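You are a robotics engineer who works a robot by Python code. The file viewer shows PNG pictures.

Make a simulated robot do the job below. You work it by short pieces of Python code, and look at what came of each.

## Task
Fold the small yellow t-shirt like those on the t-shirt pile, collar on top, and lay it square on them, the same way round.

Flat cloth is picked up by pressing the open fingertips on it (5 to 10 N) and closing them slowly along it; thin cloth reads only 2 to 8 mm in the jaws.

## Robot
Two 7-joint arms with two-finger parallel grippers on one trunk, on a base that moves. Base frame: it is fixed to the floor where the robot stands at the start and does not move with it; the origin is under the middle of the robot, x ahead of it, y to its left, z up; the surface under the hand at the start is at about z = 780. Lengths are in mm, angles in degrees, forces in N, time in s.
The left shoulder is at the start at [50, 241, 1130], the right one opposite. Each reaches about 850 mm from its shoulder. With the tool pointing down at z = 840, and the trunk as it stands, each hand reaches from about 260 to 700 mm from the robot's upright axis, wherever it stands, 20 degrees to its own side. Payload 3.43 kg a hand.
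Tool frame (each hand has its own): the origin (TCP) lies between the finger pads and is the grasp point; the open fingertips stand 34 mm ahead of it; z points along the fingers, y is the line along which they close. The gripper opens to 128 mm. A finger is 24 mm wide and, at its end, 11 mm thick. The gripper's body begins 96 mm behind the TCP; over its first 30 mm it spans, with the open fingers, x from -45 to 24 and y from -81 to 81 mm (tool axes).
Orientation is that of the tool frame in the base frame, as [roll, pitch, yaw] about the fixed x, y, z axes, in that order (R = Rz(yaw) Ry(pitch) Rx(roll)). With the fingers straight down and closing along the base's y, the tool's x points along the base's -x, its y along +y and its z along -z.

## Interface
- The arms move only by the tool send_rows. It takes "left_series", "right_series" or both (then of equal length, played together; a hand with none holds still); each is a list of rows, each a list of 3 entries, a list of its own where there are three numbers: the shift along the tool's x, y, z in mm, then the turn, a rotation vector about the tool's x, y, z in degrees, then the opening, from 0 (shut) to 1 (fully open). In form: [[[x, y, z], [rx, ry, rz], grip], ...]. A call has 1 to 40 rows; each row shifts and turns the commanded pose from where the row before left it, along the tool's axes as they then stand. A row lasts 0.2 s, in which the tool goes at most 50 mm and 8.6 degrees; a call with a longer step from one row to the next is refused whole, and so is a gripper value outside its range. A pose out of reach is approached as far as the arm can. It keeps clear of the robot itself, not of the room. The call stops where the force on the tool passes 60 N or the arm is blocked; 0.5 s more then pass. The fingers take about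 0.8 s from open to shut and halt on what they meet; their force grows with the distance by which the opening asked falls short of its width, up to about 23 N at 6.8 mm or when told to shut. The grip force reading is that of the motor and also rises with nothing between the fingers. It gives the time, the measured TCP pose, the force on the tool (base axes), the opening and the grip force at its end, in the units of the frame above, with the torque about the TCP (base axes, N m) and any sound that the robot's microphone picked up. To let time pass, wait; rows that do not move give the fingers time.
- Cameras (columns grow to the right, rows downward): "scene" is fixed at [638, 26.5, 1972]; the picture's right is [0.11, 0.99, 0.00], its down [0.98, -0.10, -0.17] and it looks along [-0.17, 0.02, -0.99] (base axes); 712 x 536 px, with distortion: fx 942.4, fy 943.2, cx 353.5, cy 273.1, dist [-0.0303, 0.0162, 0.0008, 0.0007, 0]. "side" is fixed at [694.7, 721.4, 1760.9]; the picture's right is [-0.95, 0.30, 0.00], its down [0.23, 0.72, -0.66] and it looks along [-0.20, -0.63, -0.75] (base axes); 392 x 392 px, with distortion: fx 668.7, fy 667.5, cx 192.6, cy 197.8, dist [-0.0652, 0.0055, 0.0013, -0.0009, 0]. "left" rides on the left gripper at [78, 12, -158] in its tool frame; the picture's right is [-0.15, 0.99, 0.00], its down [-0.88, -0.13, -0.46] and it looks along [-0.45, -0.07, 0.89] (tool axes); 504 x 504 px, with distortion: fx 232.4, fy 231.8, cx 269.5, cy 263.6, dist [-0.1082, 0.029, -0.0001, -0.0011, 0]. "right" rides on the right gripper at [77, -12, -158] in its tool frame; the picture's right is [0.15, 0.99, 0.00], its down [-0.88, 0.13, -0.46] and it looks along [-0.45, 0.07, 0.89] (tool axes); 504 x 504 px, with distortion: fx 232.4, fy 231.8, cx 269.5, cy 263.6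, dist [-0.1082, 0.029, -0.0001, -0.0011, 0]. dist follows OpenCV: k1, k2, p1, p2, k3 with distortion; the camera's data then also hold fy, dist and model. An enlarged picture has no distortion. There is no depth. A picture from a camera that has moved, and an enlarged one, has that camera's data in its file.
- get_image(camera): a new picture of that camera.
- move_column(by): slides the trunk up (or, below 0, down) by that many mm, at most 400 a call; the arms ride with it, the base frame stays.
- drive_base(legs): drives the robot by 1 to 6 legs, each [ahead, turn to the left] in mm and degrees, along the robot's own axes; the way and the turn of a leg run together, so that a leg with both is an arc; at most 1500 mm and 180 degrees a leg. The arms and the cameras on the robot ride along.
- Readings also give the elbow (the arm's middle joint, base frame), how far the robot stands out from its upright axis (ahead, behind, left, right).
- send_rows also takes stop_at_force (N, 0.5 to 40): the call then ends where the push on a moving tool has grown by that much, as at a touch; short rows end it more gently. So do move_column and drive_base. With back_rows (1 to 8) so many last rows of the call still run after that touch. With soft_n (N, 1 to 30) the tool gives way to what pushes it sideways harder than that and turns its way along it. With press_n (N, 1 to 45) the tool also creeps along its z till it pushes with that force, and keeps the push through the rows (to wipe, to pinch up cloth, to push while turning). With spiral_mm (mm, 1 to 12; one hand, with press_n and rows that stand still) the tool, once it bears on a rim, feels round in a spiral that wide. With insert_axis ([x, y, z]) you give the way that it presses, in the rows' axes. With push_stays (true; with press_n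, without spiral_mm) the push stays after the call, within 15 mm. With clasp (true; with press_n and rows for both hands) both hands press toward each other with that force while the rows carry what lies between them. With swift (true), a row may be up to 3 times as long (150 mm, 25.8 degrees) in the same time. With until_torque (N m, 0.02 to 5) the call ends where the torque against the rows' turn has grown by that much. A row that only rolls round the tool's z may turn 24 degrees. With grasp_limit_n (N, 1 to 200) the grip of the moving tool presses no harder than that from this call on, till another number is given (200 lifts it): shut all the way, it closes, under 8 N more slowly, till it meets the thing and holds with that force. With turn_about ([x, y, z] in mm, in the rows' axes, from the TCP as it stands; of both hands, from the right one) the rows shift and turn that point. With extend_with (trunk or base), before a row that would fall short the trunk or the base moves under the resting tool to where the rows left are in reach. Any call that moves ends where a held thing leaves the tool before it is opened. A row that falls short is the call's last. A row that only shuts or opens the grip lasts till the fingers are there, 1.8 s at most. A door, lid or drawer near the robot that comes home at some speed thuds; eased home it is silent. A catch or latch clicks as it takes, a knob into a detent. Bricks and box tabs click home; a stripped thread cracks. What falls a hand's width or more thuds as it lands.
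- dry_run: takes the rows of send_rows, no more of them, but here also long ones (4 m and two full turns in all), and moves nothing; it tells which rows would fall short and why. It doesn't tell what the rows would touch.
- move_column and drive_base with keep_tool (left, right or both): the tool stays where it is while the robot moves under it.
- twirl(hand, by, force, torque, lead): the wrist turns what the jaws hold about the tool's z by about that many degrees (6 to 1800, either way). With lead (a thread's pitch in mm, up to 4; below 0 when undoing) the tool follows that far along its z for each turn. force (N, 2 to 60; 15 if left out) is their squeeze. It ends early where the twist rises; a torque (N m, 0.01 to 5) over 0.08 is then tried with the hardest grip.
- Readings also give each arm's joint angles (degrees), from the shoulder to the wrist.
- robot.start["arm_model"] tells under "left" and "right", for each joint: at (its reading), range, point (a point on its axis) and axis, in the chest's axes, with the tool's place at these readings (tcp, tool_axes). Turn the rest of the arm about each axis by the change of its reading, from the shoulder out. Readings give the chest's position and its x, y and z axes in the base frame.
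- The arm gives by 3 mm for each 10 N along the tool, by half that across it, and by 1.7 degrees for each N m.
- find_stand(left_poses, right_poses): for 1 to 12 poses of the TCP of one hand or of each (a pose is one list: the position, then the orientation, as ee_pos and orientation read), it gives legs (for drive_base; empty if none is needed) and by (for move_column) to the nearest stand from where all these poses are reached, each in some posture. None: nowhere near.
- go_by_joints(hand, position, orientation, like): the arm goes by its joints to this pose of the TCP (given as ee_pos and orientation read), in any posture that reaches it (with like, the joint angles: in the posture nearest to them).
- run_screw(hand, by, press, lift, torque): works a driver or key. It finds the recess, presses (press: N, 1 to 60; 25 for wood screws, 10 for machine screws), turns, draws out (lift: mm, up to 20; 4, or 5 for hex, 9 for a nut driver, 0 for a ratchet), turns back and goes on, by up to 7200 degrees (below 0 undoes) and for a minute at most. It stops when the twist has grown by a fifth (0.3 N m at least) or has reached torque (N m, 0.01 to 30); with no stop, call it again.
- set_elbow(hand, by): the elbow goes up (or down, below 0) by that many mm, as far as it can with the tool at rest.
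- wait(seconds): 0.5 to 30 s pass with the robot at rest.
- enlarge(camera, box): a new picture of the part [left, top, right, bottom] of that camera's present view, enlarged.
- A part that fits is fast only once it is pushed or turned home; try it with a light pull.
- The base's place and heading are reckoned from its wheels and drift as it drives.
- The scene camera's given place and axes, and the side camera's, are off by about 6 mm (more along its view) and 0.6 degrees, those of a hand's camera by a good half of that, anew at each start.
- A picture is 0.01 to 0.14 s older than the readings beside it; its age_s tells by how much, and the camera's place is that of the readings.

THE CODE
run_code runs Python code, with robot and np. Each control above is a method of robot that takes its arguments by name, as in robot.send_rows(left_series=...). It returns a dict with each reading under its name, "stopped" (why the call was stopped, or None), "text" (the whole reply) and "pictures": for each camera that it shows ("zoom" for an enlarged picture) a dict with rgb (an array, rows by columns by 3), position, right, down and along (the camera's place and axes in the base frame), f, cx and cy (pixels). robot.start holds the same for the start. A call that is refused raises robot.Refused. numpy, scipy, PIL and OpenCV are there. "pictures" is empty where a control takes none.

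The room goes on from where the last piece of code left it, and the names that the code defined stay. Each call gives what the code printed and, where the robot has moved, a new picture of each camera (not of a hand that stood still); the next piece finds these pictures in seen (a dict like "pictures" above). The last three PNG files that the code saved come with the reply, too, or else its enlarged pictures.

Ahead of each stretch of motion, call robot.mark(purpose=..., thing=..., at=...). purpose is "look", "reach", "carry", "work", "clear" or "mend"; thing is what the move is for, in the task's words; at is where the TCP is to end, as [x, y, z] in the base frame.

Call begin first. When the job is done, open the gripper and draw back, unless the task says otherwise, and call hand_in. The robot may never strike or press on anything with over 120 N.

Request:
begin()

```text
The code runs in /workdir/runs/start0.
clock: 0.0
left_ee_pos: [499.6, 321.6, 1069.0]
left_orientation: [180.0, 0.1, -180.0]
left_wrist_force: [0.0, 0.0, 0.0]
left_wrist_torque: [0.0, 0.0, 0.0]
left_finger_gap: 128.1
left_grip_force: 0.0
left_joint angles: [125.8, 47.4, -112.7, 81.3, -67.5, 98.2, -149.2]
left_elbow: [236.0, 457.0, 1254.0]
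right_ee_pos: [430.4, -94.8, 1041.3]
right_orientation: [180.0, 0.0, 179.9]
right_wrist_force: [0.0, 0.0, 0.0]
right_wrist_torque: [0.0, 0.0, 0.0]
right_finger_gap: 128.1
right_grip_force: 0.1
right_joint angles: [110.7, 27.9, -89.4, 97.2, -70.4, 97.7, -109.2]
right_elbow: [315.0, -368.0, 1230.0]
trunk travel left (down, up): [-301.0, 100.0]
robot x, y, heading: [0.6, -0.5, 0.2]
stands out: [550.0, 280.0, 530.0, 430.0]
chest position: [0.0, 0.0, 1130.0]
chest axes: [[1.0, 0.0, 0.0], [0.0, 1.0, 0.0], [0.0, 0.0, 1.0]]
at 0 s; pictures: scene, right, left, side
```

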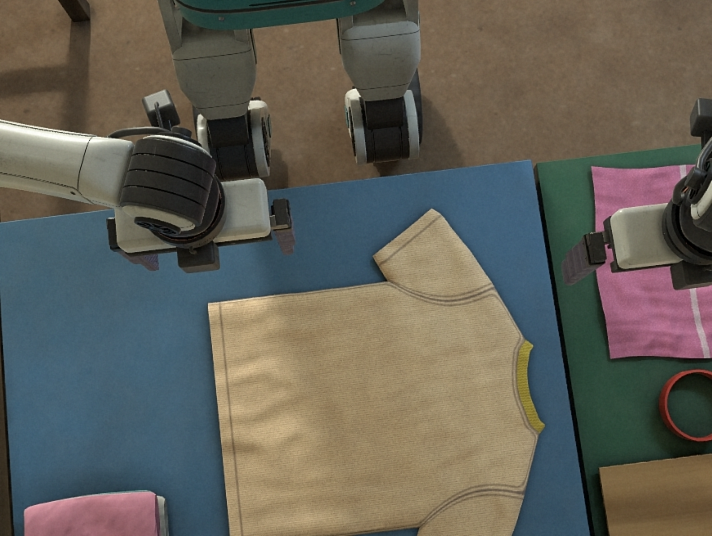

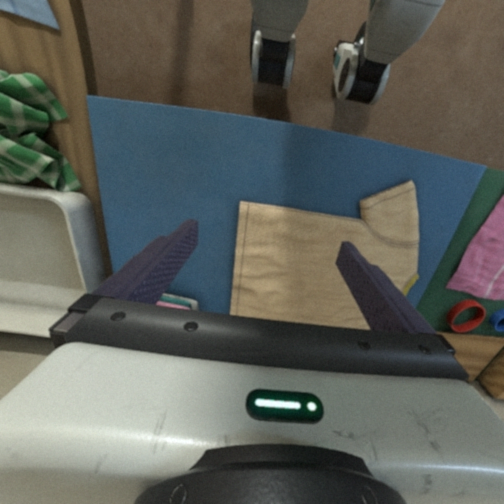

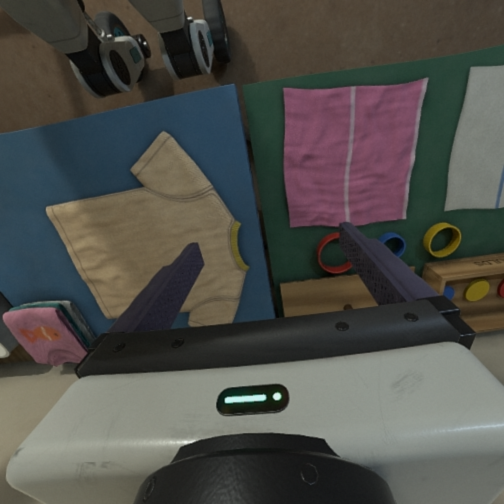

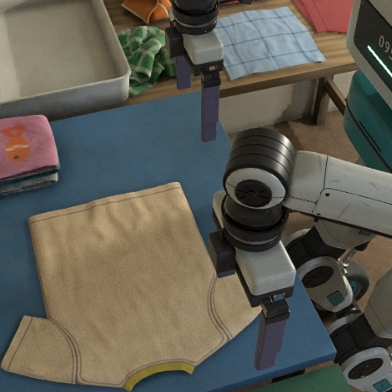

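```python
from PIL import Image
import cv2
print(robot.start.keys())
for k,p in robot.start['pictures'].items():
    print(k,{a:b for a,b in p.items() if a!='rgb'})
    Image.fromarray(p['rgb']).save(f'/workdir/runs/start0/s_{k}.jpg') if False else None
print(robot.start['arm_model'])
z1=robot.enlarge(camera='side',box=[0,100,100,200])
z2=robot.enlarge(camera='left',box=[0,280,110,390])
z3=robot.enlarge(camera='scene',box=[0,436,200,536])
print(z1['text'])
print({a:b for a,b in z1['pictures']['zoom'].items() if a!='rgb'})
```

```text
dict_keys(['stopped', 'text', 'clock', 'left_ee_pos', 'left_orientation', 'left_wrist_force', 'left_wrist_torque', 'left_finger_gap', 'left_grip_force', 'left_joint angles', 'left_elbow', 'right_ee_pos', 'right_orientation', 'right_wrist_force', 'right_wrist_torque', 'right_finger_gap', 'right_grip_force', 'right_joint angles', 'right_elbow', 'trunk travel left (down, up)', 'robot x, y, heading', 'stands out', 'chest position', 'chest axes', 'pictures', 'arm_model'])
scene {'position': array([ 638. ,   26.5, 1972. ]), 'right': array([0.1062, 0.9943, 0.    ]), 'down': array([ 0.9796, -0.1046, -0.1716]), 'along': array([-0.1706,  0.0182, -0.9852]), 'f': 942.4, 'cx': 353.5, 'cy': 273.1, 'fy': 943.2, 'dist': array([-0.0303,  0.0162,  0.0008,  0.0007,  0.    ]), 'model': 'radial', 'age_s': 0.112}
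right {'position': array([ 351.8, -106.3, 1200.1]), 'right': array([-1.450e-01,  9.895e-01, -3.000e-04]), 'down': array([0.8809, 0.1293, 0.4551]), 'along': array([ 0.4503,  0.0657, -0.8904]), 'f': 232.4, 'cx': 269.5, 'cy': 263.6, 'fy': 231.8, 'dist': array([-1.082e-01,  2.900e-02, -1.000e-04, -1.100e-03,  0.000e+00]), 'model': 'radial', 'age_s': 0.039}
left {'position': array([ 422.5,  333.4, 1226.5]), 'right': array([ 1.462e-01,  9.892e-01, -7.000e-04]), 'down': array([ 0.8797, -0.1296,  0.4575]), 'along': array([ 0.4524, -0.0675, -0.8892]), 'f': 232.4, 'cx': 269.5, 'cy': 263.6, 'fy': 231.8, 'dist': array([-1.082e-01,  2.900e-02, -1.000e-04, -1.100e-03,  0.000e+00]), 'model': 'radial', 'age_s': 0.03}
side {'position': array([ 694.7,  721.4, 1760.9]), 'right': array([-0.9542,  0.2992,  0.    ]), 'down': array([ 0.225 ,  0.7174, -0.6593]), 'along': array([-0.1973, -0.6291, -0.7519]), 'f': 668.7, 'cx': 192.6, 'cy': 197.8, 'fy': 667.5, 'dist': array([-0.0652,  0.0055,  0.0013, -0.0009,  0.    ]), 'model': 'radial', 'age_s': 0.077}
{'left': {'at': [125.81, 47.44, -112.7, 81.33, -67.53, 98.15, -149.24], 'range': [[-66.0, 170.0], [-23.0, 147.0], [-147.0, 147.0], [2.0, 144.0], [-164.0, 164.0], [-115.0, 115.0], [-172.0, 172.0]], 'point': [[50.0, 176.8, 0.0], [50.0, 241.2, 0.0], [101.0, 309.7, 36.8], [235.6, 457.0, 124.4], [325.7, 424.9, 145.7], [499.3, 321.7, 174.9], [499.4, 321.7, 119.9]], 'axis': [[0.0, -1.0, 0.0], [-0.5851, 0.0, 0.811], [-0.5485, -0.7366, -0.3957], [0.3092, 0.261, -0.9145], [-0.8507, 0.5057, -0.1433], [0.511, 0.8596, 0.0002], [-0.0015, 0.0006, 1.0]], 'slides': [False, False, False, False, False, False, False], 'tcp': [499.6, 321.6, -61.1], 'tool_axes': [[-1.0, -0.0006, -0.0015], [-0.0006, 1.0, -0.0006], [0.0015, -0.0006, -1.0]]}, 'right': {'at': [110.71, 27.89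, -89.44, 97.2, -70.38, 97.71, -109.2], 'range': [[-66.0, 170.0], [-23.0, 147.0], [-147.0, 147.0], [2.0, 144.0], [-164.0, 164.0], [-115.0, 115.0], [-172.0, 172.0]], 'point': [[50.0, -176.7, 0.0], [50.0, -241.1, 0.0], [126.9, -284.7, 29.1], [315.0, -368.5, 100.4], [363.9, -285.7, 119.9], [430.6, -94.9, 147.2], [430.5, -94.9, 92.2]], 'axis': [[0.0, -1.0, 0.0], [0.3537, 0.0, -0.9354], [0.8267, -0.4678, 0.3126], [-0.3579, -0.0087, 0.9337], [0.327, 0.9355, 0.134], [-0.944, 0.3298, 0.0008], [-0.0008, 0.0002, -1.0]], 'slides': [False, False, False, False, False, False, False], 'tcp': [430.4, -94.9, -88.8], 'tool_axes': [[-1.0, 0.001, 0.0008], [0.001, 1.0, 0.0002], [-0.0008, 0.0002, -1.0]]}}
3.88 times; it has an f, cx and cy of its own
{'position': array([ 694.7,  721.4, 1760.9]), 'right': array([-0.9542,  0.2992,  0.    ]), 'down': array([ 0.225 ,  0.7174, -0.6593]), 'along': array([-0.1973, -0.6291, -0.7519]), 'f': 2592.1, 'cx': 751.1, 'cy': 383.0, 'age_s': 0.077}
at 0 s; pictures: 002_zoom.png, 003_zoom.png, 004_zoom.png
```

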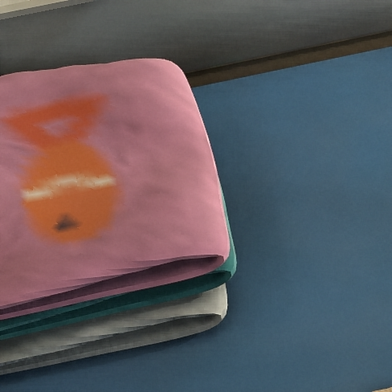

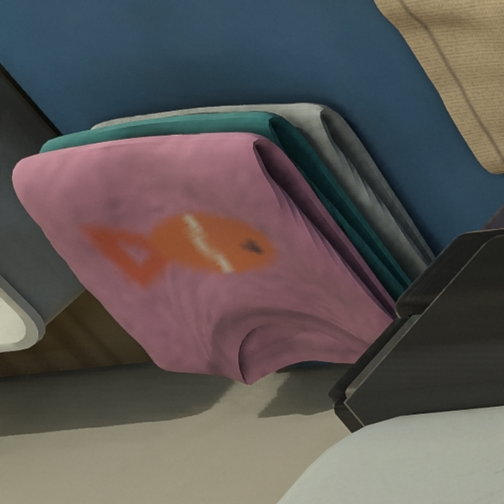

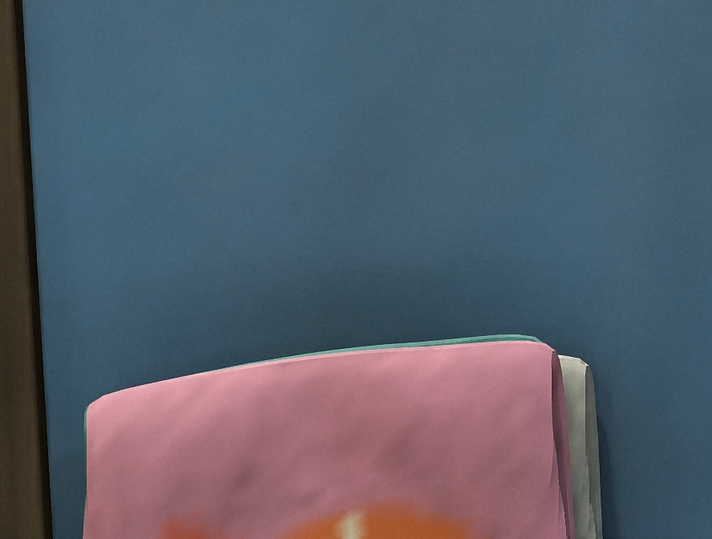

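```python
def proj(p,P):
    P=np.atleast_2d(np.asarray(P,float))-p['position']
    x=P@p['right'];y=P@p['down'];z=P@p['along']
    x=x/z;y=y/z
    if 'dist' in p and p['dist'] is not None:
        k1,k2,p1,p2,k3=p['dist'];r2=x*x+y*y
        s=1+k1*r2+k2*r2*r2+k3*r2**3
        x,y=x*s+2*p1*x*y+p2*(r2+2*x*x), y*s+p1*(r2+2*y*y)+2*p2*x*y
    u=np.stack([p['f']*x+p['cx'],p.get('fy',p['f'])*y+p['cy']],1)
    u[z<=0]=-1e4
    return u
def ray(p,uv):
    K=np.array([[p['f'],0,p['cx']],[0,p.get('fy',p['f']),p['cy']],[0,0,1.]])
    d=p.get('dist',np.zeros(5))
    n=cv2.undistortPointsIter(np.array([[uv]],float),K,np.array(d,float),None,None,(3,100,1e-9))[0,0]
    v=n[0]*p['right']+n[1]*p['down']+p['along']
    return v/np.linalg.norm(v)
def hit(p,uv,z=780):
    v=ray(p,uv);return p['position']+v*(z-p['position'][2])/v[2]
def tri(*obs):
    A=np.zeros((3,3));b=np.zeros(3)
    for p,uv in obs:
        v=ray(p,uv);M=np.eye(3)-np.outer(v,v);A+=M;b+=M@p['position']
    X=np.linalg.solve(A,b)
    return X,[round(float(np.linalg.norm(np.cross(X-p['position'],ray(p,uv)))),1) for p,uv in obs]
def top(p,z=780,xr=(250,1050),yr=(-550,350),s=1.0,grid=50,name=None):
    # rows: x increasing downward, cols: y increasing right (as scene camera)
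    xs=np.arange(xr[0],xr[1],1/s);ys=np.arange(yr[0],yr[1],1/s)
    X,Y=np.meshgrid(xs,ys,indexing='ij')
    u=proj(p,np.stack([X.ravel(),Y.ravel(),np.full(X.size,z)],1)).reshape(len(xs),len(ys),2).astype(np.float32)
    im=cv2.remap(np.ascontiguousarray(p['rgb']),u[...,0],u[...,1],cv2.INTER_CUBIC)
    if grid:
        o=im.copy()
        for x in range(int(np.ceil(xr[0]/grid))*grid,xr[1],grid):
            r=int(round((x-xr[0])*s));cv2.line(o,(0,r),(im.shape[1],r),(255,255,255),1)
        for y in range(int(np.ceil(yr[0]/grid))*grid,yr[1],grid):
            c=int(round((y-yr[0])*s));cv2.line(o,(c,0),(c,im.shape[0]),(255,255,255),1)
        im=cv2.addWeighted(im,.78,o,.22,0)
        for x in range(int(np.ceil(xr[0]/grid))*grid,xr[1],grid):
            cv2.putText(im,str(x),(2,int((x-xr[0])*s)-2),0,.38,(255,255,0),1)
        for y in range(int(np.ceil(yr[0]/grid))*grid,yr[1],grid):
            cv2.putText(im,str(y),(int((y-yr[0])*s)+2,10),0,.38,(255,255,0),1)
    if name: Image.fromarray(im).save(name)
    return im
S=robot.start['pictures']
top(S['scene'],name='t1.png');top(S['left'],name='t2.png');top(S['side'],name='t3.png')
print(tri((S['scene'],(208.5,303.5)),(S['side'],(179,181)),(S['left'],(46,207)),(S['right'],(240,202))))
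print(tri((S['scene'],(433,209)),(S['left'],(164,131)),(S['right'],(413,180))))
print(tri((S['scene'],(530,160)),(S['left'],(235,85)),(S['right'],(486,167))))
```

```text
(array([ 450.27098712, -143.66906971,  780.32777153]), [3.8, 4.6, 3.0, 3.0])
(array([361.2850851 , 157.39602708, 779.91102537]), [3.9, 4.4, 2.3])
(array([311.45249726, 293.07003662, 773.52382092]), [7.2, 6.4, 1.6])
at 0 s; pictures: t1.png, t2.png, t3.png
```

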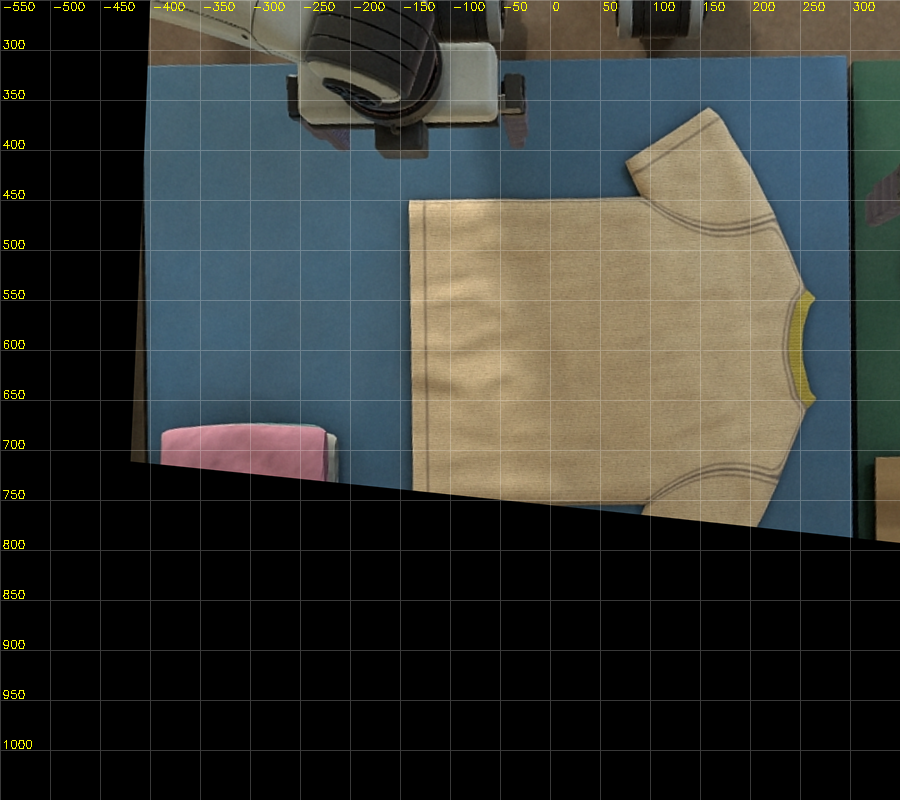

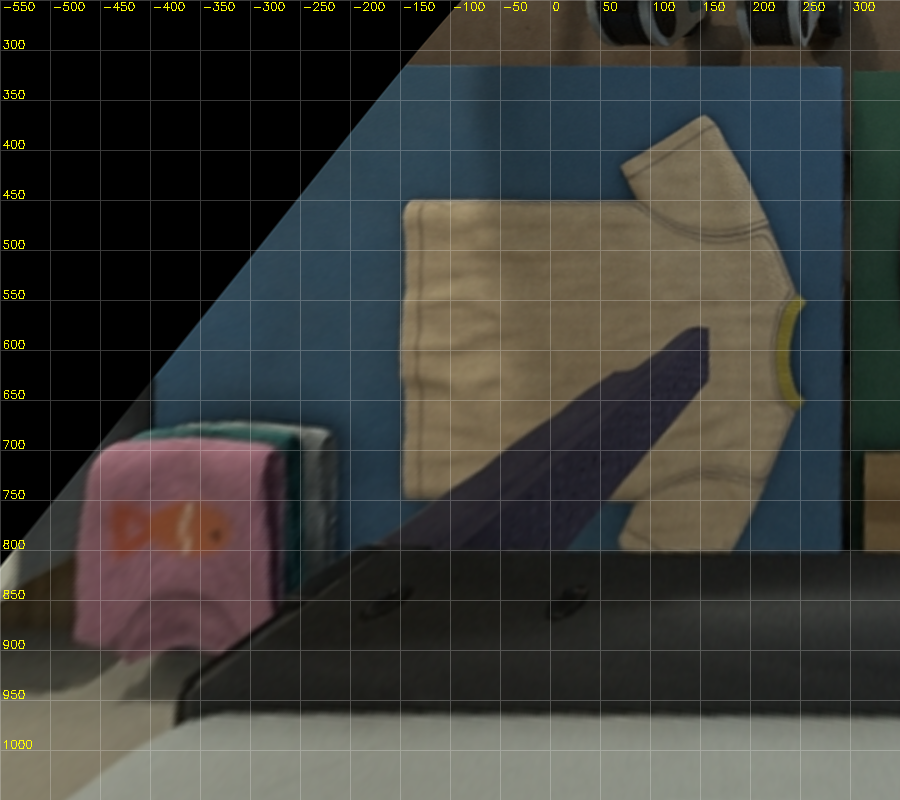

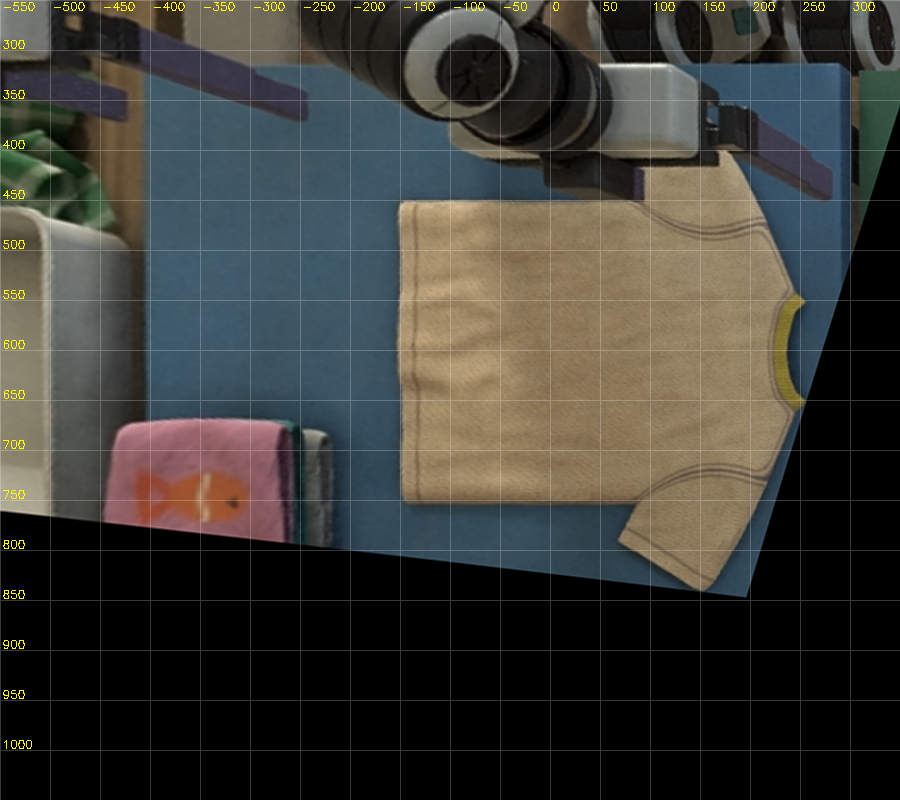

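```python
Z1=z1['pictures']['zoom'];Z2=z2['pictures']['zoom'];Z3=z3['pictures']['zoom']
print('eye',tri((Z1,(65,223)),(Z2,(252,247))))
print('corner',tri((Z1,(228,257)),(Z2,(256,138)),(Z3,(553,347))))
print('corner2',tri((Z1,(178,64)),(Z2,(17,160)),(Z3,(90,402))))
z4=robot.enlarge(camera='right',box=[140,265,224,349])
for z in (820,):
    a=top(Z2,z,(620,950),(-480,-150),2.5);b=top(Z1,z,(620,950),(-480,-150),2.5);c=top(Z3,z,(620,950),(-480,-150),2.5)
    Image.fromarray(a).save('t1.png');Image.fromarray(np.hstack([b,c])).save('t2.png')
Image.fromarray(z4['pictures']['zoom']['rgb']).save('t3.png')
```

```text
eye (array([ 749.30175856, -267.38052547,  825.74141836]), [0.6, 0.6])
corner (array([ 675.56756216, -216.73668602,  825.25879853]), [2.7, 2.6, 3.7])
corner2 (array([ 676.16635813, -375.89427489,  817.73165139]), [3.1, 3.7, 5.0])
at 0 s; pictures: t1.png, t2.png, t3.png
```

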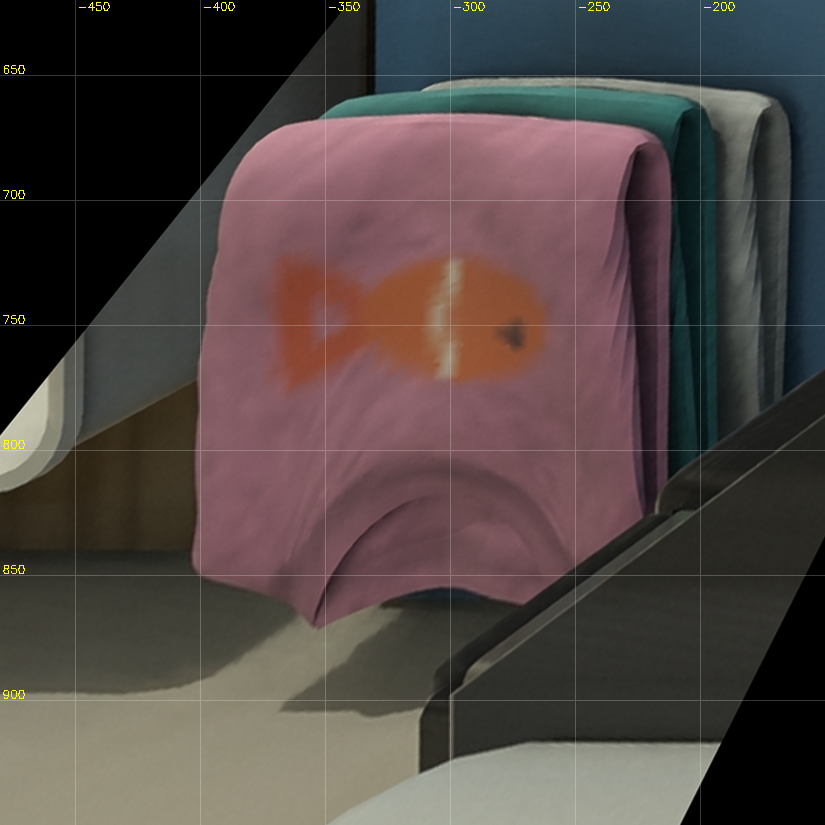

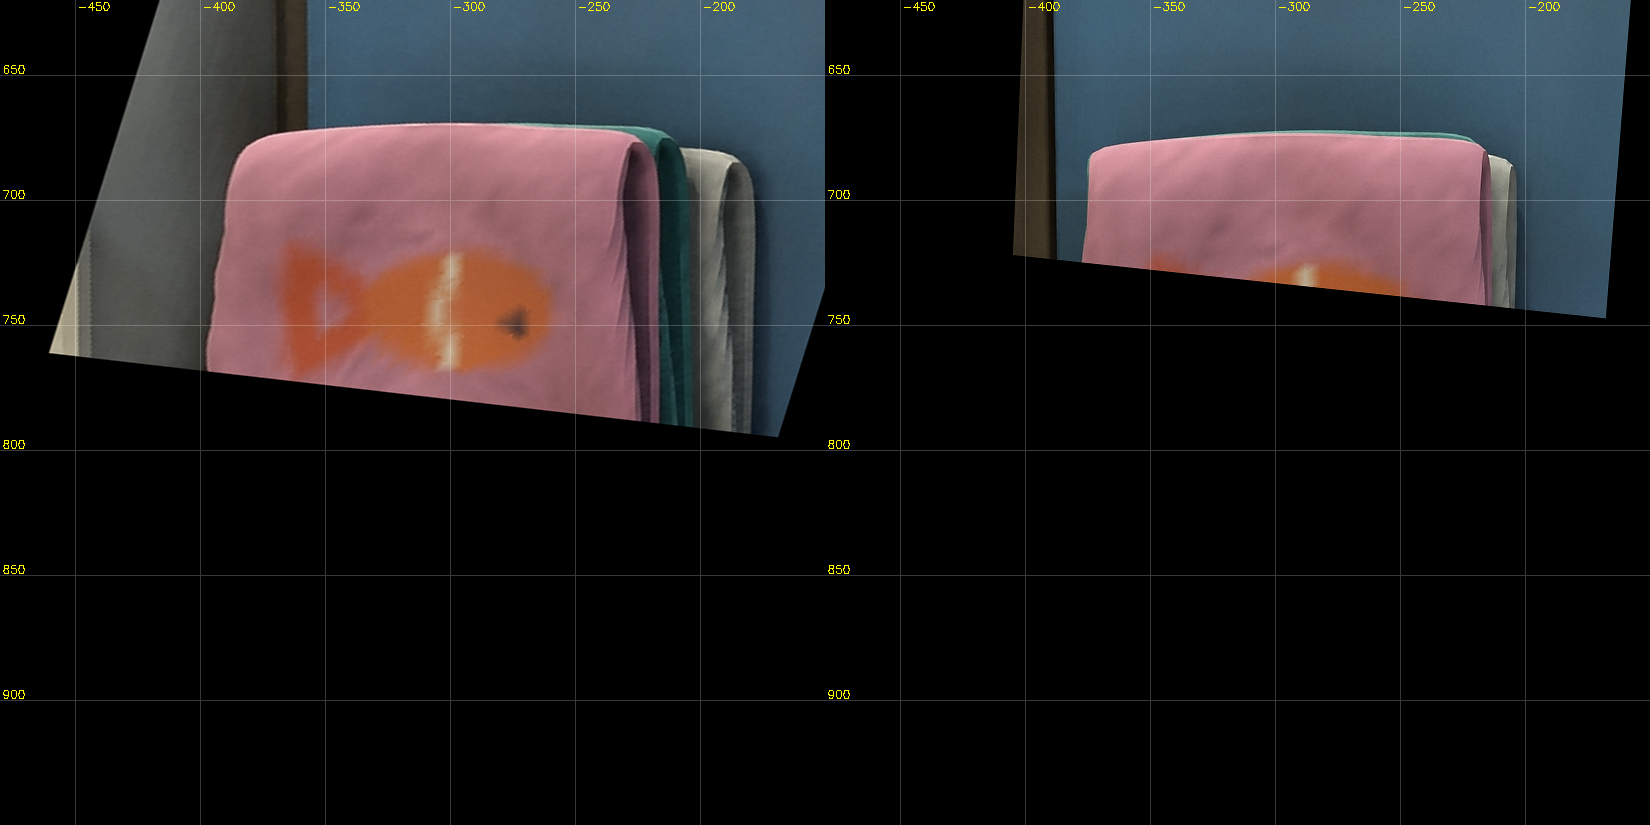

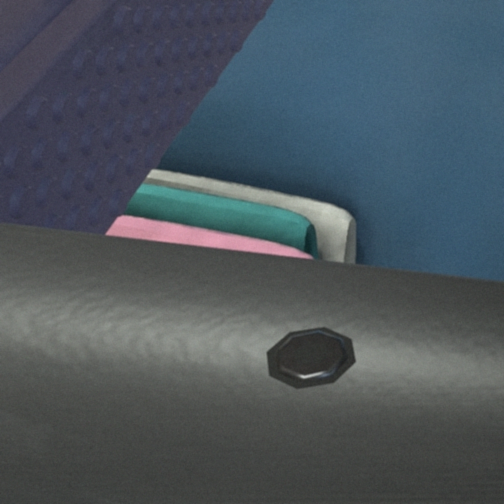

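```python
a=robot.enlarge(camera='right',box=[215,0,455,180])['pictures']['zoom']
b=robot.enlarge(camera='side',box=[252,150,392,392])['pictures']['zoom']
c=robot.enlarge(camera='side',box=[0,280,200,392])['pictures']['zoom']
d=robot.enlarge(camera='scene',box=[350,190,570,450])['pictures']['zoom']
e=robot.enlarge(camera='side',box=[10,160,200,260])['pictures']['zoom']
f=robot.enlarge(camera='right',box=[0,170,170,420])['pictures']['zoom']
def cat(ims,name):
    h=max(i.shape[0] for i in ims)
    Image.fromarray(np.hstack([np.pad(i,((0,h-i.shape[0]),(0,4),(0,0))) for i in ims])).save(name)
cat([a['rgb'],b['rgb'],f['rgb']],'t1.png');cat([c['rgb'],e['rgb']],'t2.png');cat([d['rgb']],'t3.png')
print('wheel front',hit(S['scene'],(388,162),100),hit(S['right'],(362,103),100))
print('knee',hit(S['scene'],(385,60),400),'chest',hit(S['scene'],(270,25),1000),hit(S['scene'],(270,25),1200))
```

```text
wheel front [ 90.58625457 156.36137402 100.        ] [115.45961134 244.77881972 100.        ]
knee [ -7.8835336  151.31821589 400.        ] chest [ 184.53560888  -17.55586052 1000.        ] [ 277.84103916   -8.49086865 1200.        ]
at 0 s; pictures: t1.png, t2.png, t3.png
```

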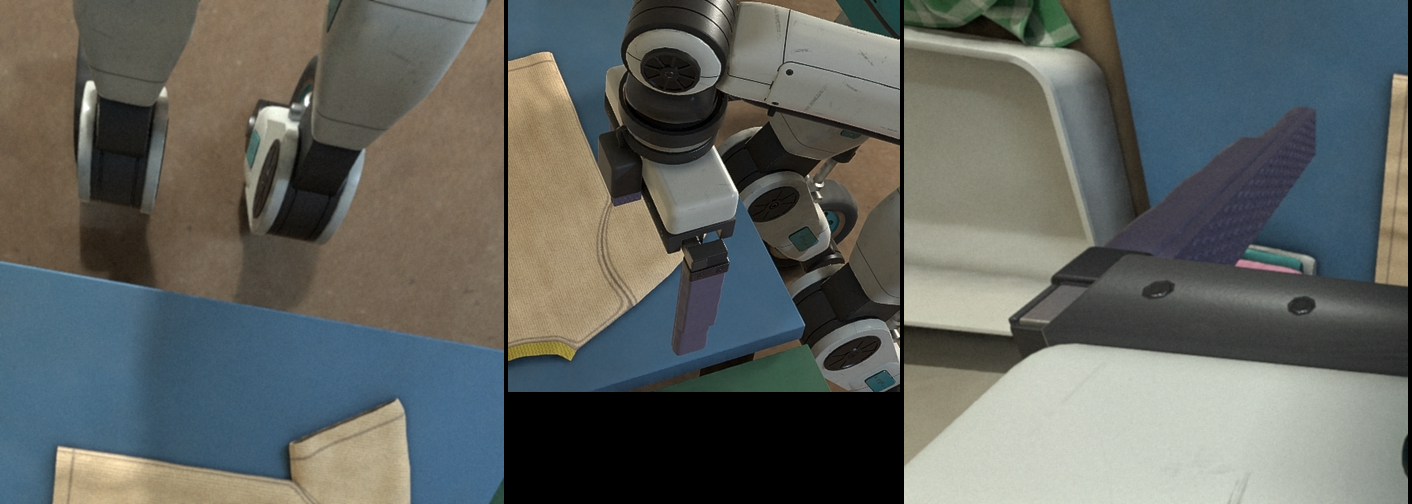

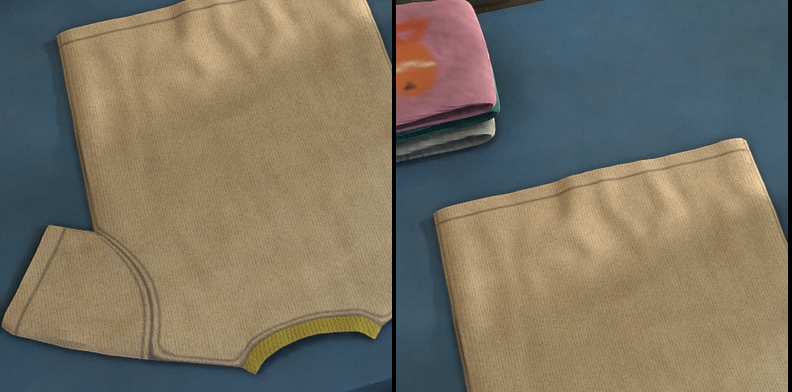

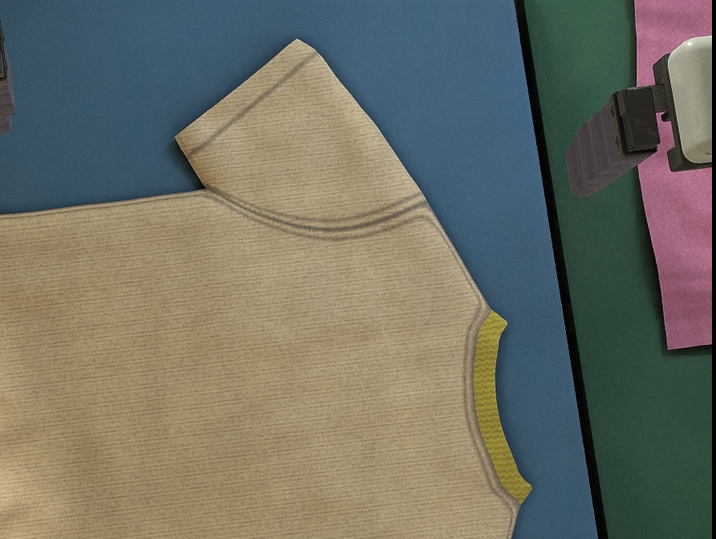

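```python
from scipy.spatial.transform import Rotation as Rot, Slerp
a=robot.enlarge(camera='side',box=[272,0,392,200])['pictures']['zoom']
b=robot.enlarge(camera='scene',box=[130,0,450,200])['pictures']['zoom']
cat([a['rgb'],b['rgb']],'t1.png')
# left knee hub
print('knee',tri((S['scene'],(382,150)),(S['right'],(358,92)),(S['left'],(187,68))))
for x in (660,700,750,820):
    print(x,robot.find_stand(left_poses=[[x,150,812,180,0,180]],right_poses=[[min(x,745),-120,812,180,0,180]])['text'])
```

```text
knee (array([159.46771169, 127.08324801, 404.66965762]), [2.2, 4.0, 6.2])
660 legs: [[150.0, 0.0]]
by: 0.0
700 legs: [[150.0, 0.0]]
by: -100.0
750 legs: [[150.0, 0.0]]
by: -100.0
820 legs: None
by: None
at 0 s; pictures: scene, side, t1.png
```

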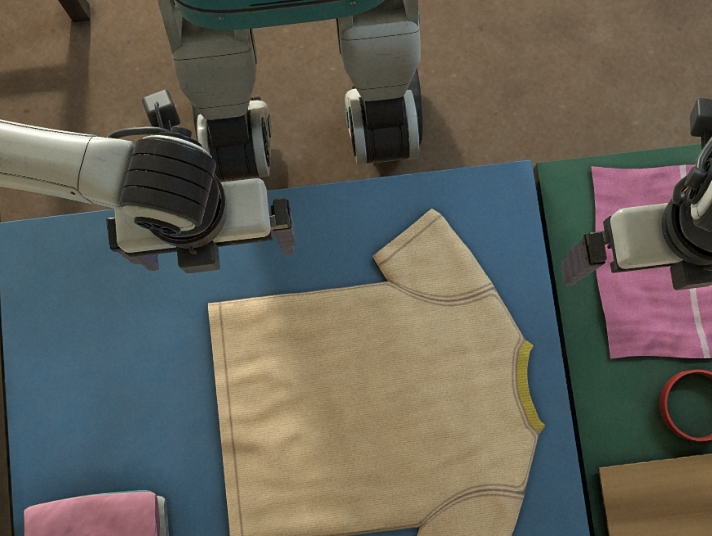

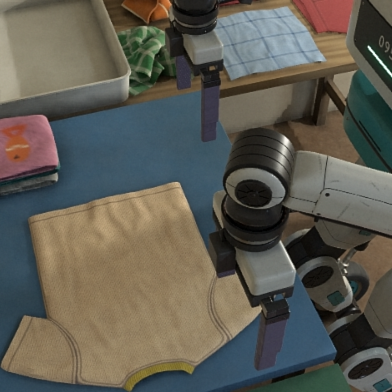

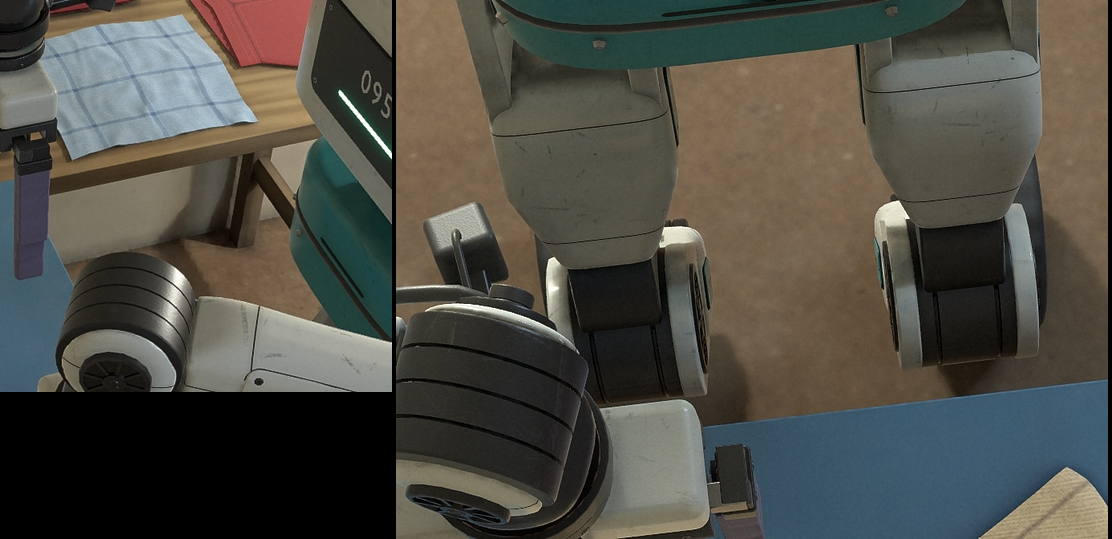

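```python
print('bolt',tri((a,(298,196)),(b,(204,42))),tri((a,(294,259)),(b,(497,11))),tri((a,(294,259)),(b,(204,42))))
print('wood edge',hit(S['side'],(225,95),770),hit(S['side'],(350,64),770),'leg',hit(S['side'],(322,123),0))
print('tub',tri((S['side'],(131,72)),(S['right'],(90,203))))
AM=robot.start['arm_model']
def fk(h,q,full=False):
    m=AM[h];R=np.eye(3);t=np.zeros(3);pts=[]
    for i in range(7):
        p=np.array(m['point'][i]);ax=np.array(m['axis'][i]);ax=ax/np.linalg.norm(ax)
        pts.append(R@p+t)
        Ri=Rot.from_rotvec(ax*np.radians(q[i]-m['at'][i])).as_matrix()
        t=R@(p-Ri@p)+t;R=R@Ri
    P=R@np.array(m['tcp'])+t;Rt=R@np.array(m['tool_axes']).T
    return (P,Rt,pts) if full else (P,Rt)
from scipy.optimize import least_squares
def ik(h,P,R,base=(0,0,0),cz=1130,q0=None):
    Rb=Rot.from_euler('z',base[2],degrees=True).as_matrix()
    Pc=Rb.T@(np.array(P,float)-[base[0],base[1],cz]);Rc=Rb.T@R
    rg=np.array(AM[h]['range']);q0=np.array(AM[h]['at'] if q0 is None else q0,float)
    def f(q):
        p,r=fk(h,q);return np.r_[p-Pc,Rot.from_matrix(r@Rc.T).as_rotvec()*300,(q-q0)*0.003]
    s=least_squares(f,np.clip(q0,rg[:,0]+3,rg[:,1]-3),bounds=(rg[:,0]+2,rg[:,1]-2))
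    return np.round(s.x),round(float(np.linalg.norm(s.fun[:6])),1)
def E(r,p,y): return Rot.from_euler('xyz',[r,p,y],degrees=True).as_matrix()
def RX(a): return Rot.from_euler('x',a,degrees=True).as_matrix()
def RY(a): return Rot.from_euler('y',a,degrees=True).as_matrix()
def RZ(a): return Rot.from_euler('z',a,degrees=True).as_matrix()
def DOWN(yaw=0): return RZ(yaw)@E(180,0,180)
def tcp(tip,R): return np.array(tip,float)-34*R[:,2]
for base in ((60,0,0),(80,0,0)):
  for t in (0,10,20):
    R=RY(t)@DOWN();print(base,t,R[:,2].round(2),ik('left',tcp((648,140,795),R),R,base),ik('right',tcp((556,-113,795),RY(t+15)@DOWN(-45)),RY(t+15)@DOWN(-45),base))
  print(ik('left',tcp((388,140,780),DOWN()),DOWN(),base))
for t in (-5,-10,-15,-20):
    R=RY(t)@DOWN();print(t,ik('left',tcp((815,140,780),R),R,(140,0,0)))
print(ik('right',tcp((735,-125,780),DOWN(45)),DOWN(45),(140,0,0)))
```

```text
bolt (array([158.4840521 , -71.35912194, 981.9603197 ]), [2.6, 2.6]) (array([ 221.10049755,   69.68293994, 1059.25505991]), [21.3, 21.3]) (array([127.43133417, -82.05997964, 890.61937904]), [9.3, 9.3])
wood edge [ 270.37743711 -384.1176511   770.        ] [ -56.57303573 -404.63876213  770.        ] leg [-365.56341361 -972.02119239    0.        ]
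tub (array([ 471.43125517, -384.15155291,  865.81024379]), [18.4, 18.4])
(60, 0, 0) 0 [ 0.  0. -1.] (array([  95.,   16., -115.,   59.,  -73.,   73., -141.]), 0.0) (array([  88.,   17., -102.,   65.,  -75.,   88.,  -89.]), 0.0)
(60, 0, 0) 10 [-0.17  0.   -0.98] (array([  89.,    5., -113.,   32.,  -66.,   87., -155.]), 0.0) (array([  85.,    8., -100.,   43.,  -71.,   99., -100.]), 0.0)
(60, 0, 0) 20 [-0.34  0.   -0.94] (array([  83.,   -5.,  -99.,    8.,  -78.,   99., -167.]), 25.6) (array([  80.,   -8.,  -96.,    7.,  -77.,  112., -118.]), 10.9)
(array([  98.,   39., -116.,  127.,  -98.,   70.,  -91.]), 0.0)
(80, 0, 0) 0 [ 0.  0. -1.] (array([  96.,   19., -115.,   67.,  -75.,   72., -136.]), 0.0) (array([  89.,   20., -103.,   72.,  -75.,   87.,  -85.]), 0.0)
(80, 0, 0) 10 [-0.17  0.   -0.98] (array([  92.,   10., -113.,   45.,  -67.,   84., -149.]), 0.0) (array([  86.,   13., -101.,   54.,  -70.,   97.,  -95.]), 0.0)
(80, 0, 0) 20 [-0.34  0.   -0.94] (array([  83.,   -6., -102.,    8.,  -75.,  100., -167.]), 10.1) (array([  81.,   -1.,  -98.,   23.,  -72.,  110., -109.]), 0.0)
(array([  97.,   39., -115.,  131., -100.,   71.,  -87.]), 0.0)
-5 (array([  83.,   -6., -107.,    8.,  -76.,   76., -167.]), 3.2)
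-10 (array([  89.,    6., -115.,   36.,  -75.,   66., -151.]), 0.0)
-15 (array([  91.,   12., -116.,   49.,  -81.,   60., -142.]), 0.0)
-20 (array([  93.,   15., -117.,   59.,  -89.,   54., -133.]), 0.0)
(array([  89.,   19., -104.,   69.,  -90.,   74., -170.]), 40.6)
at 0 s; pictures: none, as the robot has not moved
```

```python
ST={'r':robot.start}
def pose(h,r=None):
    r=r or ST['r'];return np.array(r[h+'_ee_pos'],float),E(*r[h+'_orientation'])
def tip(h,r=None):
    P,R=pose(h,r);return P+34*R[:,2]
GAP={'left':128.,'right':128.}
def rows(h,seq):
    # seq: list of (tip,R,gap mm) absolute
    P,R=pose(h);out=[]
    for t,Rn,g in seq:
        Pn=tcp(t,Rn)
        out.append([[round(float(v),2) for v in R.T@(Pn-P)],[round(float(v),3) for v in Rot.from_matrix(R.T@Rn).as_rotvec(degrees=True)],round(float(np.clip(g/128,0,1)),4)])
        P,R=Pn,Rn
    return out
def ease(n):
    s=np.arange(1,n+1)/n;return 0.5*(0.5-0.5*np.cos(np.pi*s))+0.5*s
def slerp(Ra,Rb,s): return Ra@Rot.from_rotvec(Rot.from_matrix(Ra.T@Rb).as_rotvec()*s).as_matrix()
def line(h,t1,R1,g1,n,start=None,via=None):
    t0,R0,g0=start or (tip(h),pose(h)[1],GAP[h]);t0=np.array(t0,float);t1=np.array(t1,float);out=[]
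    for s in ease(n):
        if via is None: t=t0+(t1-t0)*s
        else:
            pts=[t0]+[np.array(v,float) for v in via]+[t1]
            while len(pts)>1: pts=[pts[i]*(1-s)+pts[i+1]*s for i in range(len(pts)-1)]
            t=pts[0]
        out.append((t,slerp(R0,R1,s),g0+(g1-g0)*s))
    return out
def show(r):
    print('stopped:',r['stopped'],'clock',r['clock'],'base',r.get('robot x, y, heading'),'chest',r.get('chest position'))
    for h in ('left','right'):
        if h+'_ee_pos' in r: print(h,'tip',tip(h,r).round(1),r[h+'_orientation'],'F',r[h+'_wrist_force'],'gap',r[h+'_finger_gap'],'gf',r[h+'_grip_force'],'q',r[h+'_joint angles'])
    ex=[l for l in r['text'].split('\n') if not l.startswith(('left_','right_','clock','trunk travel','robot x','stands out','chest'))]
    if ex: print(ex)
def upd(r):
    ST['r']={**ST['r'],**r};show(r);return r
def go(L=None,Rr=None,dry=False,**kw):
    a={}
    if L is not None:a['left_series']=rows('left',L)
    if Rr is not None:a['right_series']=rows('right',Rr)
    if dry:
        print('max step',[(round(max(np.linalg.norm(x[0]) for x in v),1),round(max(np.linalg.norm(x[1]) for x in v),1),len(v)) for v in a.values()])
        print(robot.dry_run(**a)['text']);return
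    r=robot.send_rows(**a,**kw)
    if L is not None:GAP['left']=L[-1][2]
    if Rr is not None:GAP['right']=Rr[-1][2]
    return upd(r)
robot.mark(purpose='reach',thing='near sleeve and near hem corner of the yellow t-shirt',at=[390,143,864])
upd(robot.drive_base(legs=[[80,0]]))
L=line('left',(390,143,830),DOWN(),40,11,via=[(430,180,960)]);Rr=line('right',(471,-124,830),DOWN(-45),38,11,via=[(480,-118,930)])
go(L,Rr,dry=True)
```

```text
stopped: None clock 1.4 base [79.1, -0.2, 0.1] chest [79.4, 0.2, 1130.0]
left tip [ 578.7  322.4 1034.7] [180.0, 0.1, -179.9] F [-1.0, 1.1, 1.0] gap 128.1 gf 0.1 q [125.8, 47.4, -112.7, 81.3, -67.5, 98.2, -149.2]
right tip [ 509.7  -94.1 1007. ] [180.0, -0.1, 180.0] F [1.0, -0.2, -0.4] gap 128.1 gf 0.1 q [110.7, 27.9, -89.4, 97.2, -70.4, 97.7, -109.2]
max step [(np.float64(40.0), np.float64(0.0), 11), (np.float64(21.4), np.float64(5.2), 11)]
every row is in reach
at 1 s; pictures: scene, right, left, side
```

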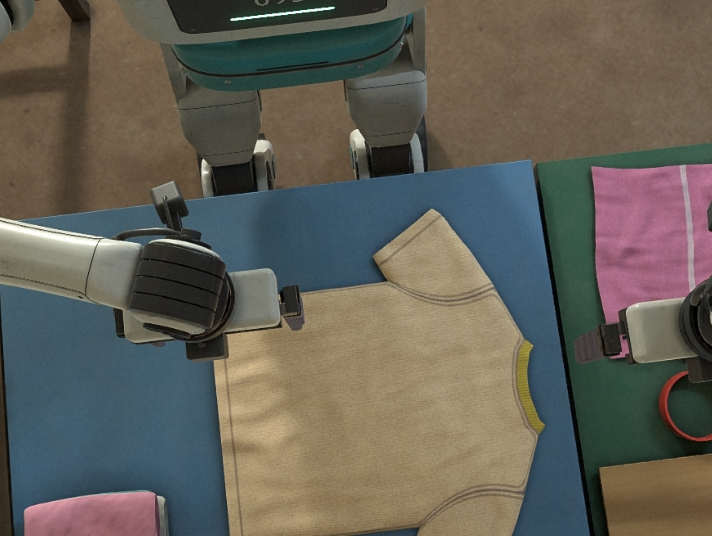

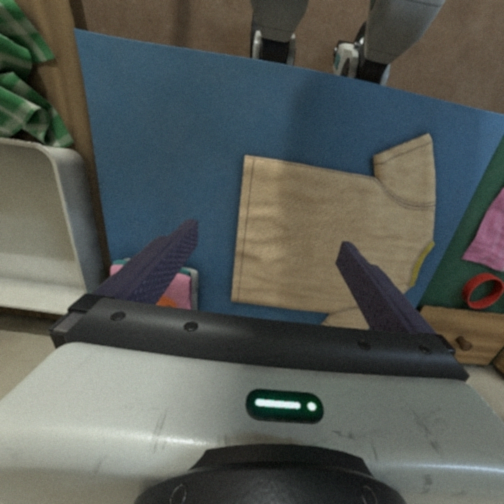

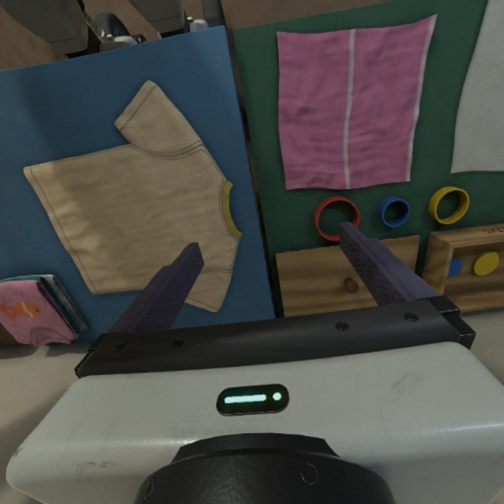

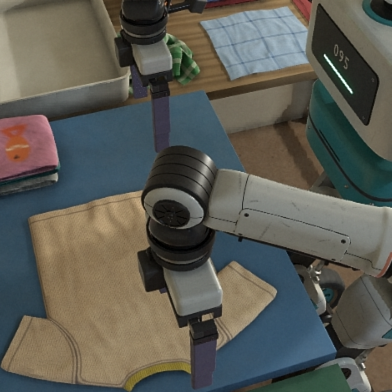

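```python
S1=dict(seen)
Zp=robot.enlarge(camera='left',box=[0,265,110,375])['pictures']['zoom']
L=line('left',(390,145,830),DOWN(-15),40,10,via=[(430,180,960)]);Rr=line('right',(471,-124,830),DOWN(-45),38,10,via=[(480,-118,930)])
r=go(L,Rr)
pl=robot.get_image(camera='left')['pictures']['left'];pr=robot.get_image(camera='right')['pictures']['right']
cat([top(pl,783,(330,530),(50,250),3,25),top(pr,783,(400,600),(-200,0),3,25)],'t1.png')
Image.fromarray(top(Zp,822,(620,950),(-480,-150),2.0)).save('t2.png')
```

```text
stopped: None clock 3.8 base [79.5, -0.2, 0.1] chest [79.4, 0.3, 1130.3]
left tip [389.2 144.3 829.9] [179.9, 0.0, 165.2] F [-0.6, 2.4, 2.5] gap 40.3 gf 0.1 q [111.2, 38.7, -118.9, 133.1, -88.0, 67.9, -105.0]
right tip [ 471.2 -124.3  830.1] [179.9, 0.0, 135.0] F [0.2, 0.7, -0.2] gap 37.8 gf 0.1 q [97.2, 36.3, -104.0, 114.9, -88.8, 78.6, -57.0]
["left joints allow a turn about the tool's z of: [60.0, -280.0]", "right joints allow a turn about the tool's z of: [230.0, -110.0]"]
at 4 s; pictures: scene, right, left, side, t1.png, t2.png
```

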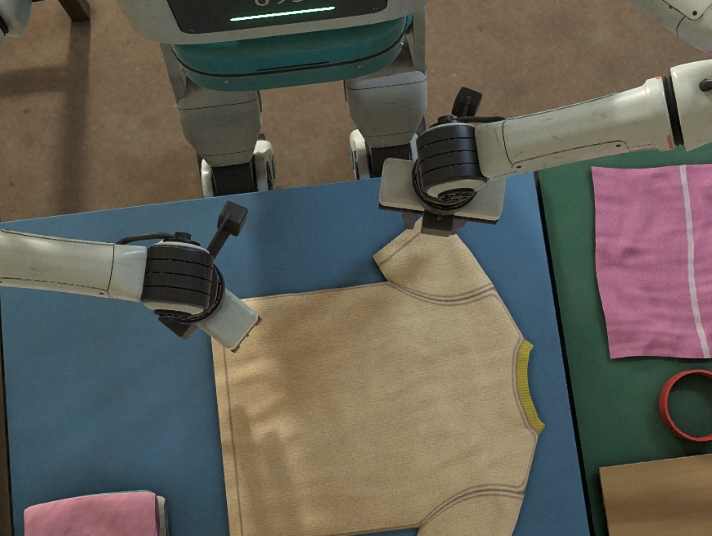

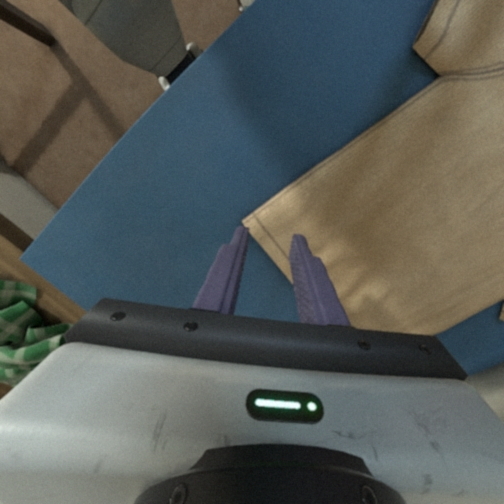

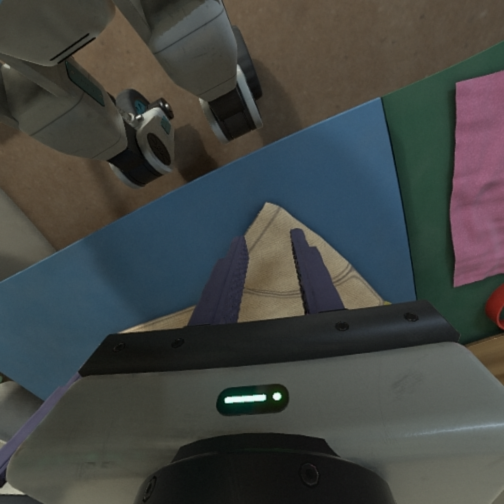

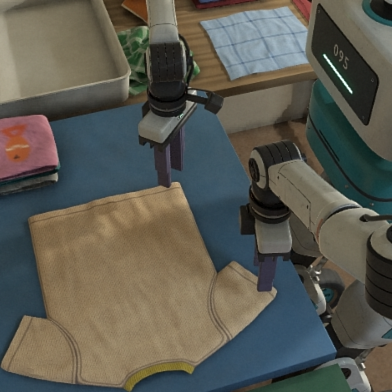

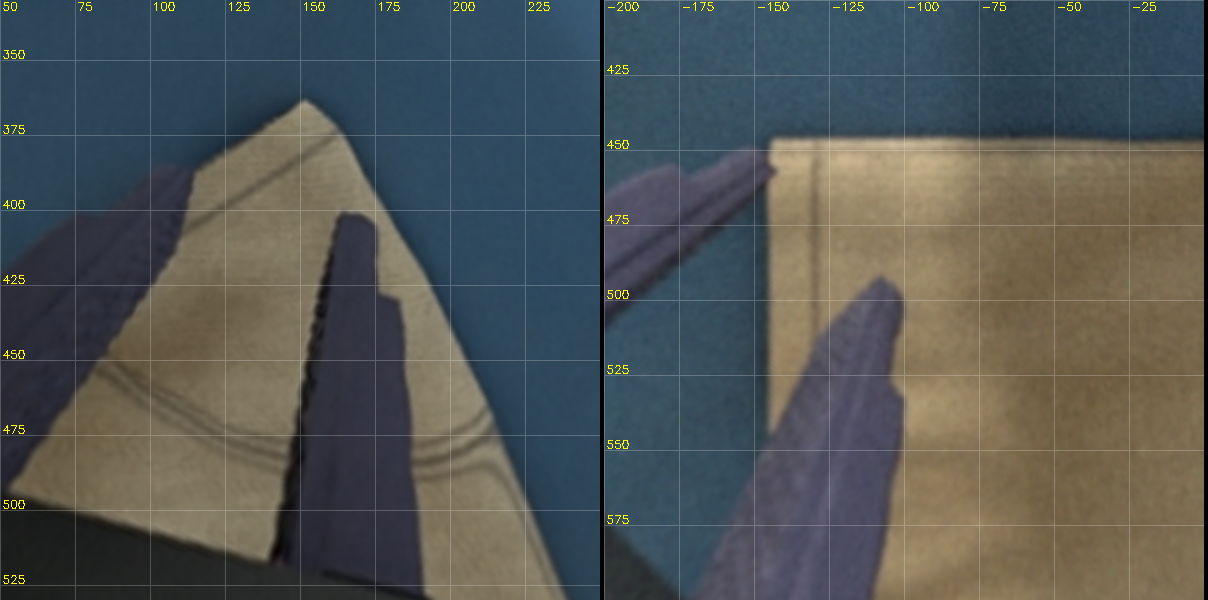

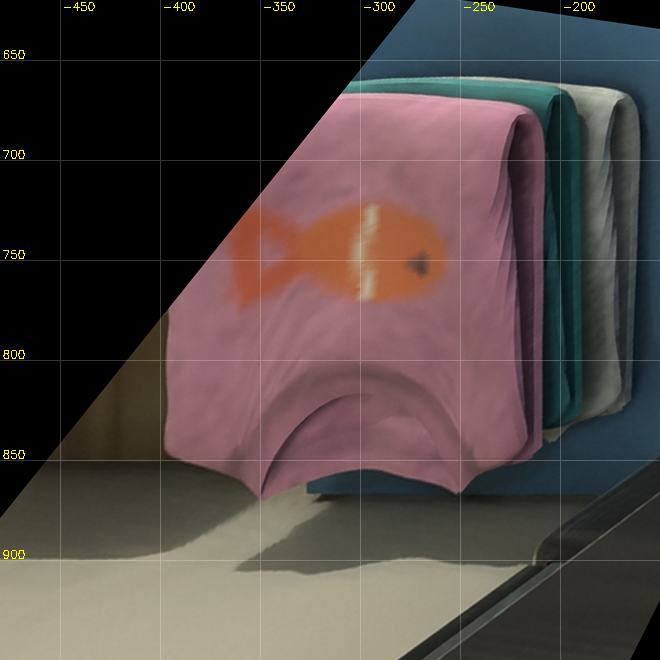

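```python
L=line('left',(394,147,790),DOWN(75),38,13,via=[(394,147,815)]);Rr=line('right',(469.5,-122.5,790),DOWN(-45),38,13,via=[(470,-123,815)])
go(L,Rr,dry=True)
r=go(L,Rr)
def pinch_seq(h,shift,g0,n=8,pre=6,post=3):
    t=tip(h);R=pose(h)[1];shift=np.array(shift,float)
    s=[(t,R,g0)]*pre
    for i in range(1,n+1): s.append((t+shift*i/n,R,g0*(1-i/n)))
    return s+[(t+shift,R,0)]*post
```

```text
max step [(np.float64(4.1), np.float64(8.9), 13), (np.float64(4.1), np.float64(0.0), 13)]
every row is in reach
Traceback (most recent call last):
  File "code9", line 4, in <module>
    r=go(L,Rr)
  File "code7", line 44, in go
    r=robot.send_rows(**a,**kw)
Refused: row 6 steps farther than a row can; nothing moved
at 4 s; pictures: scene, side
```

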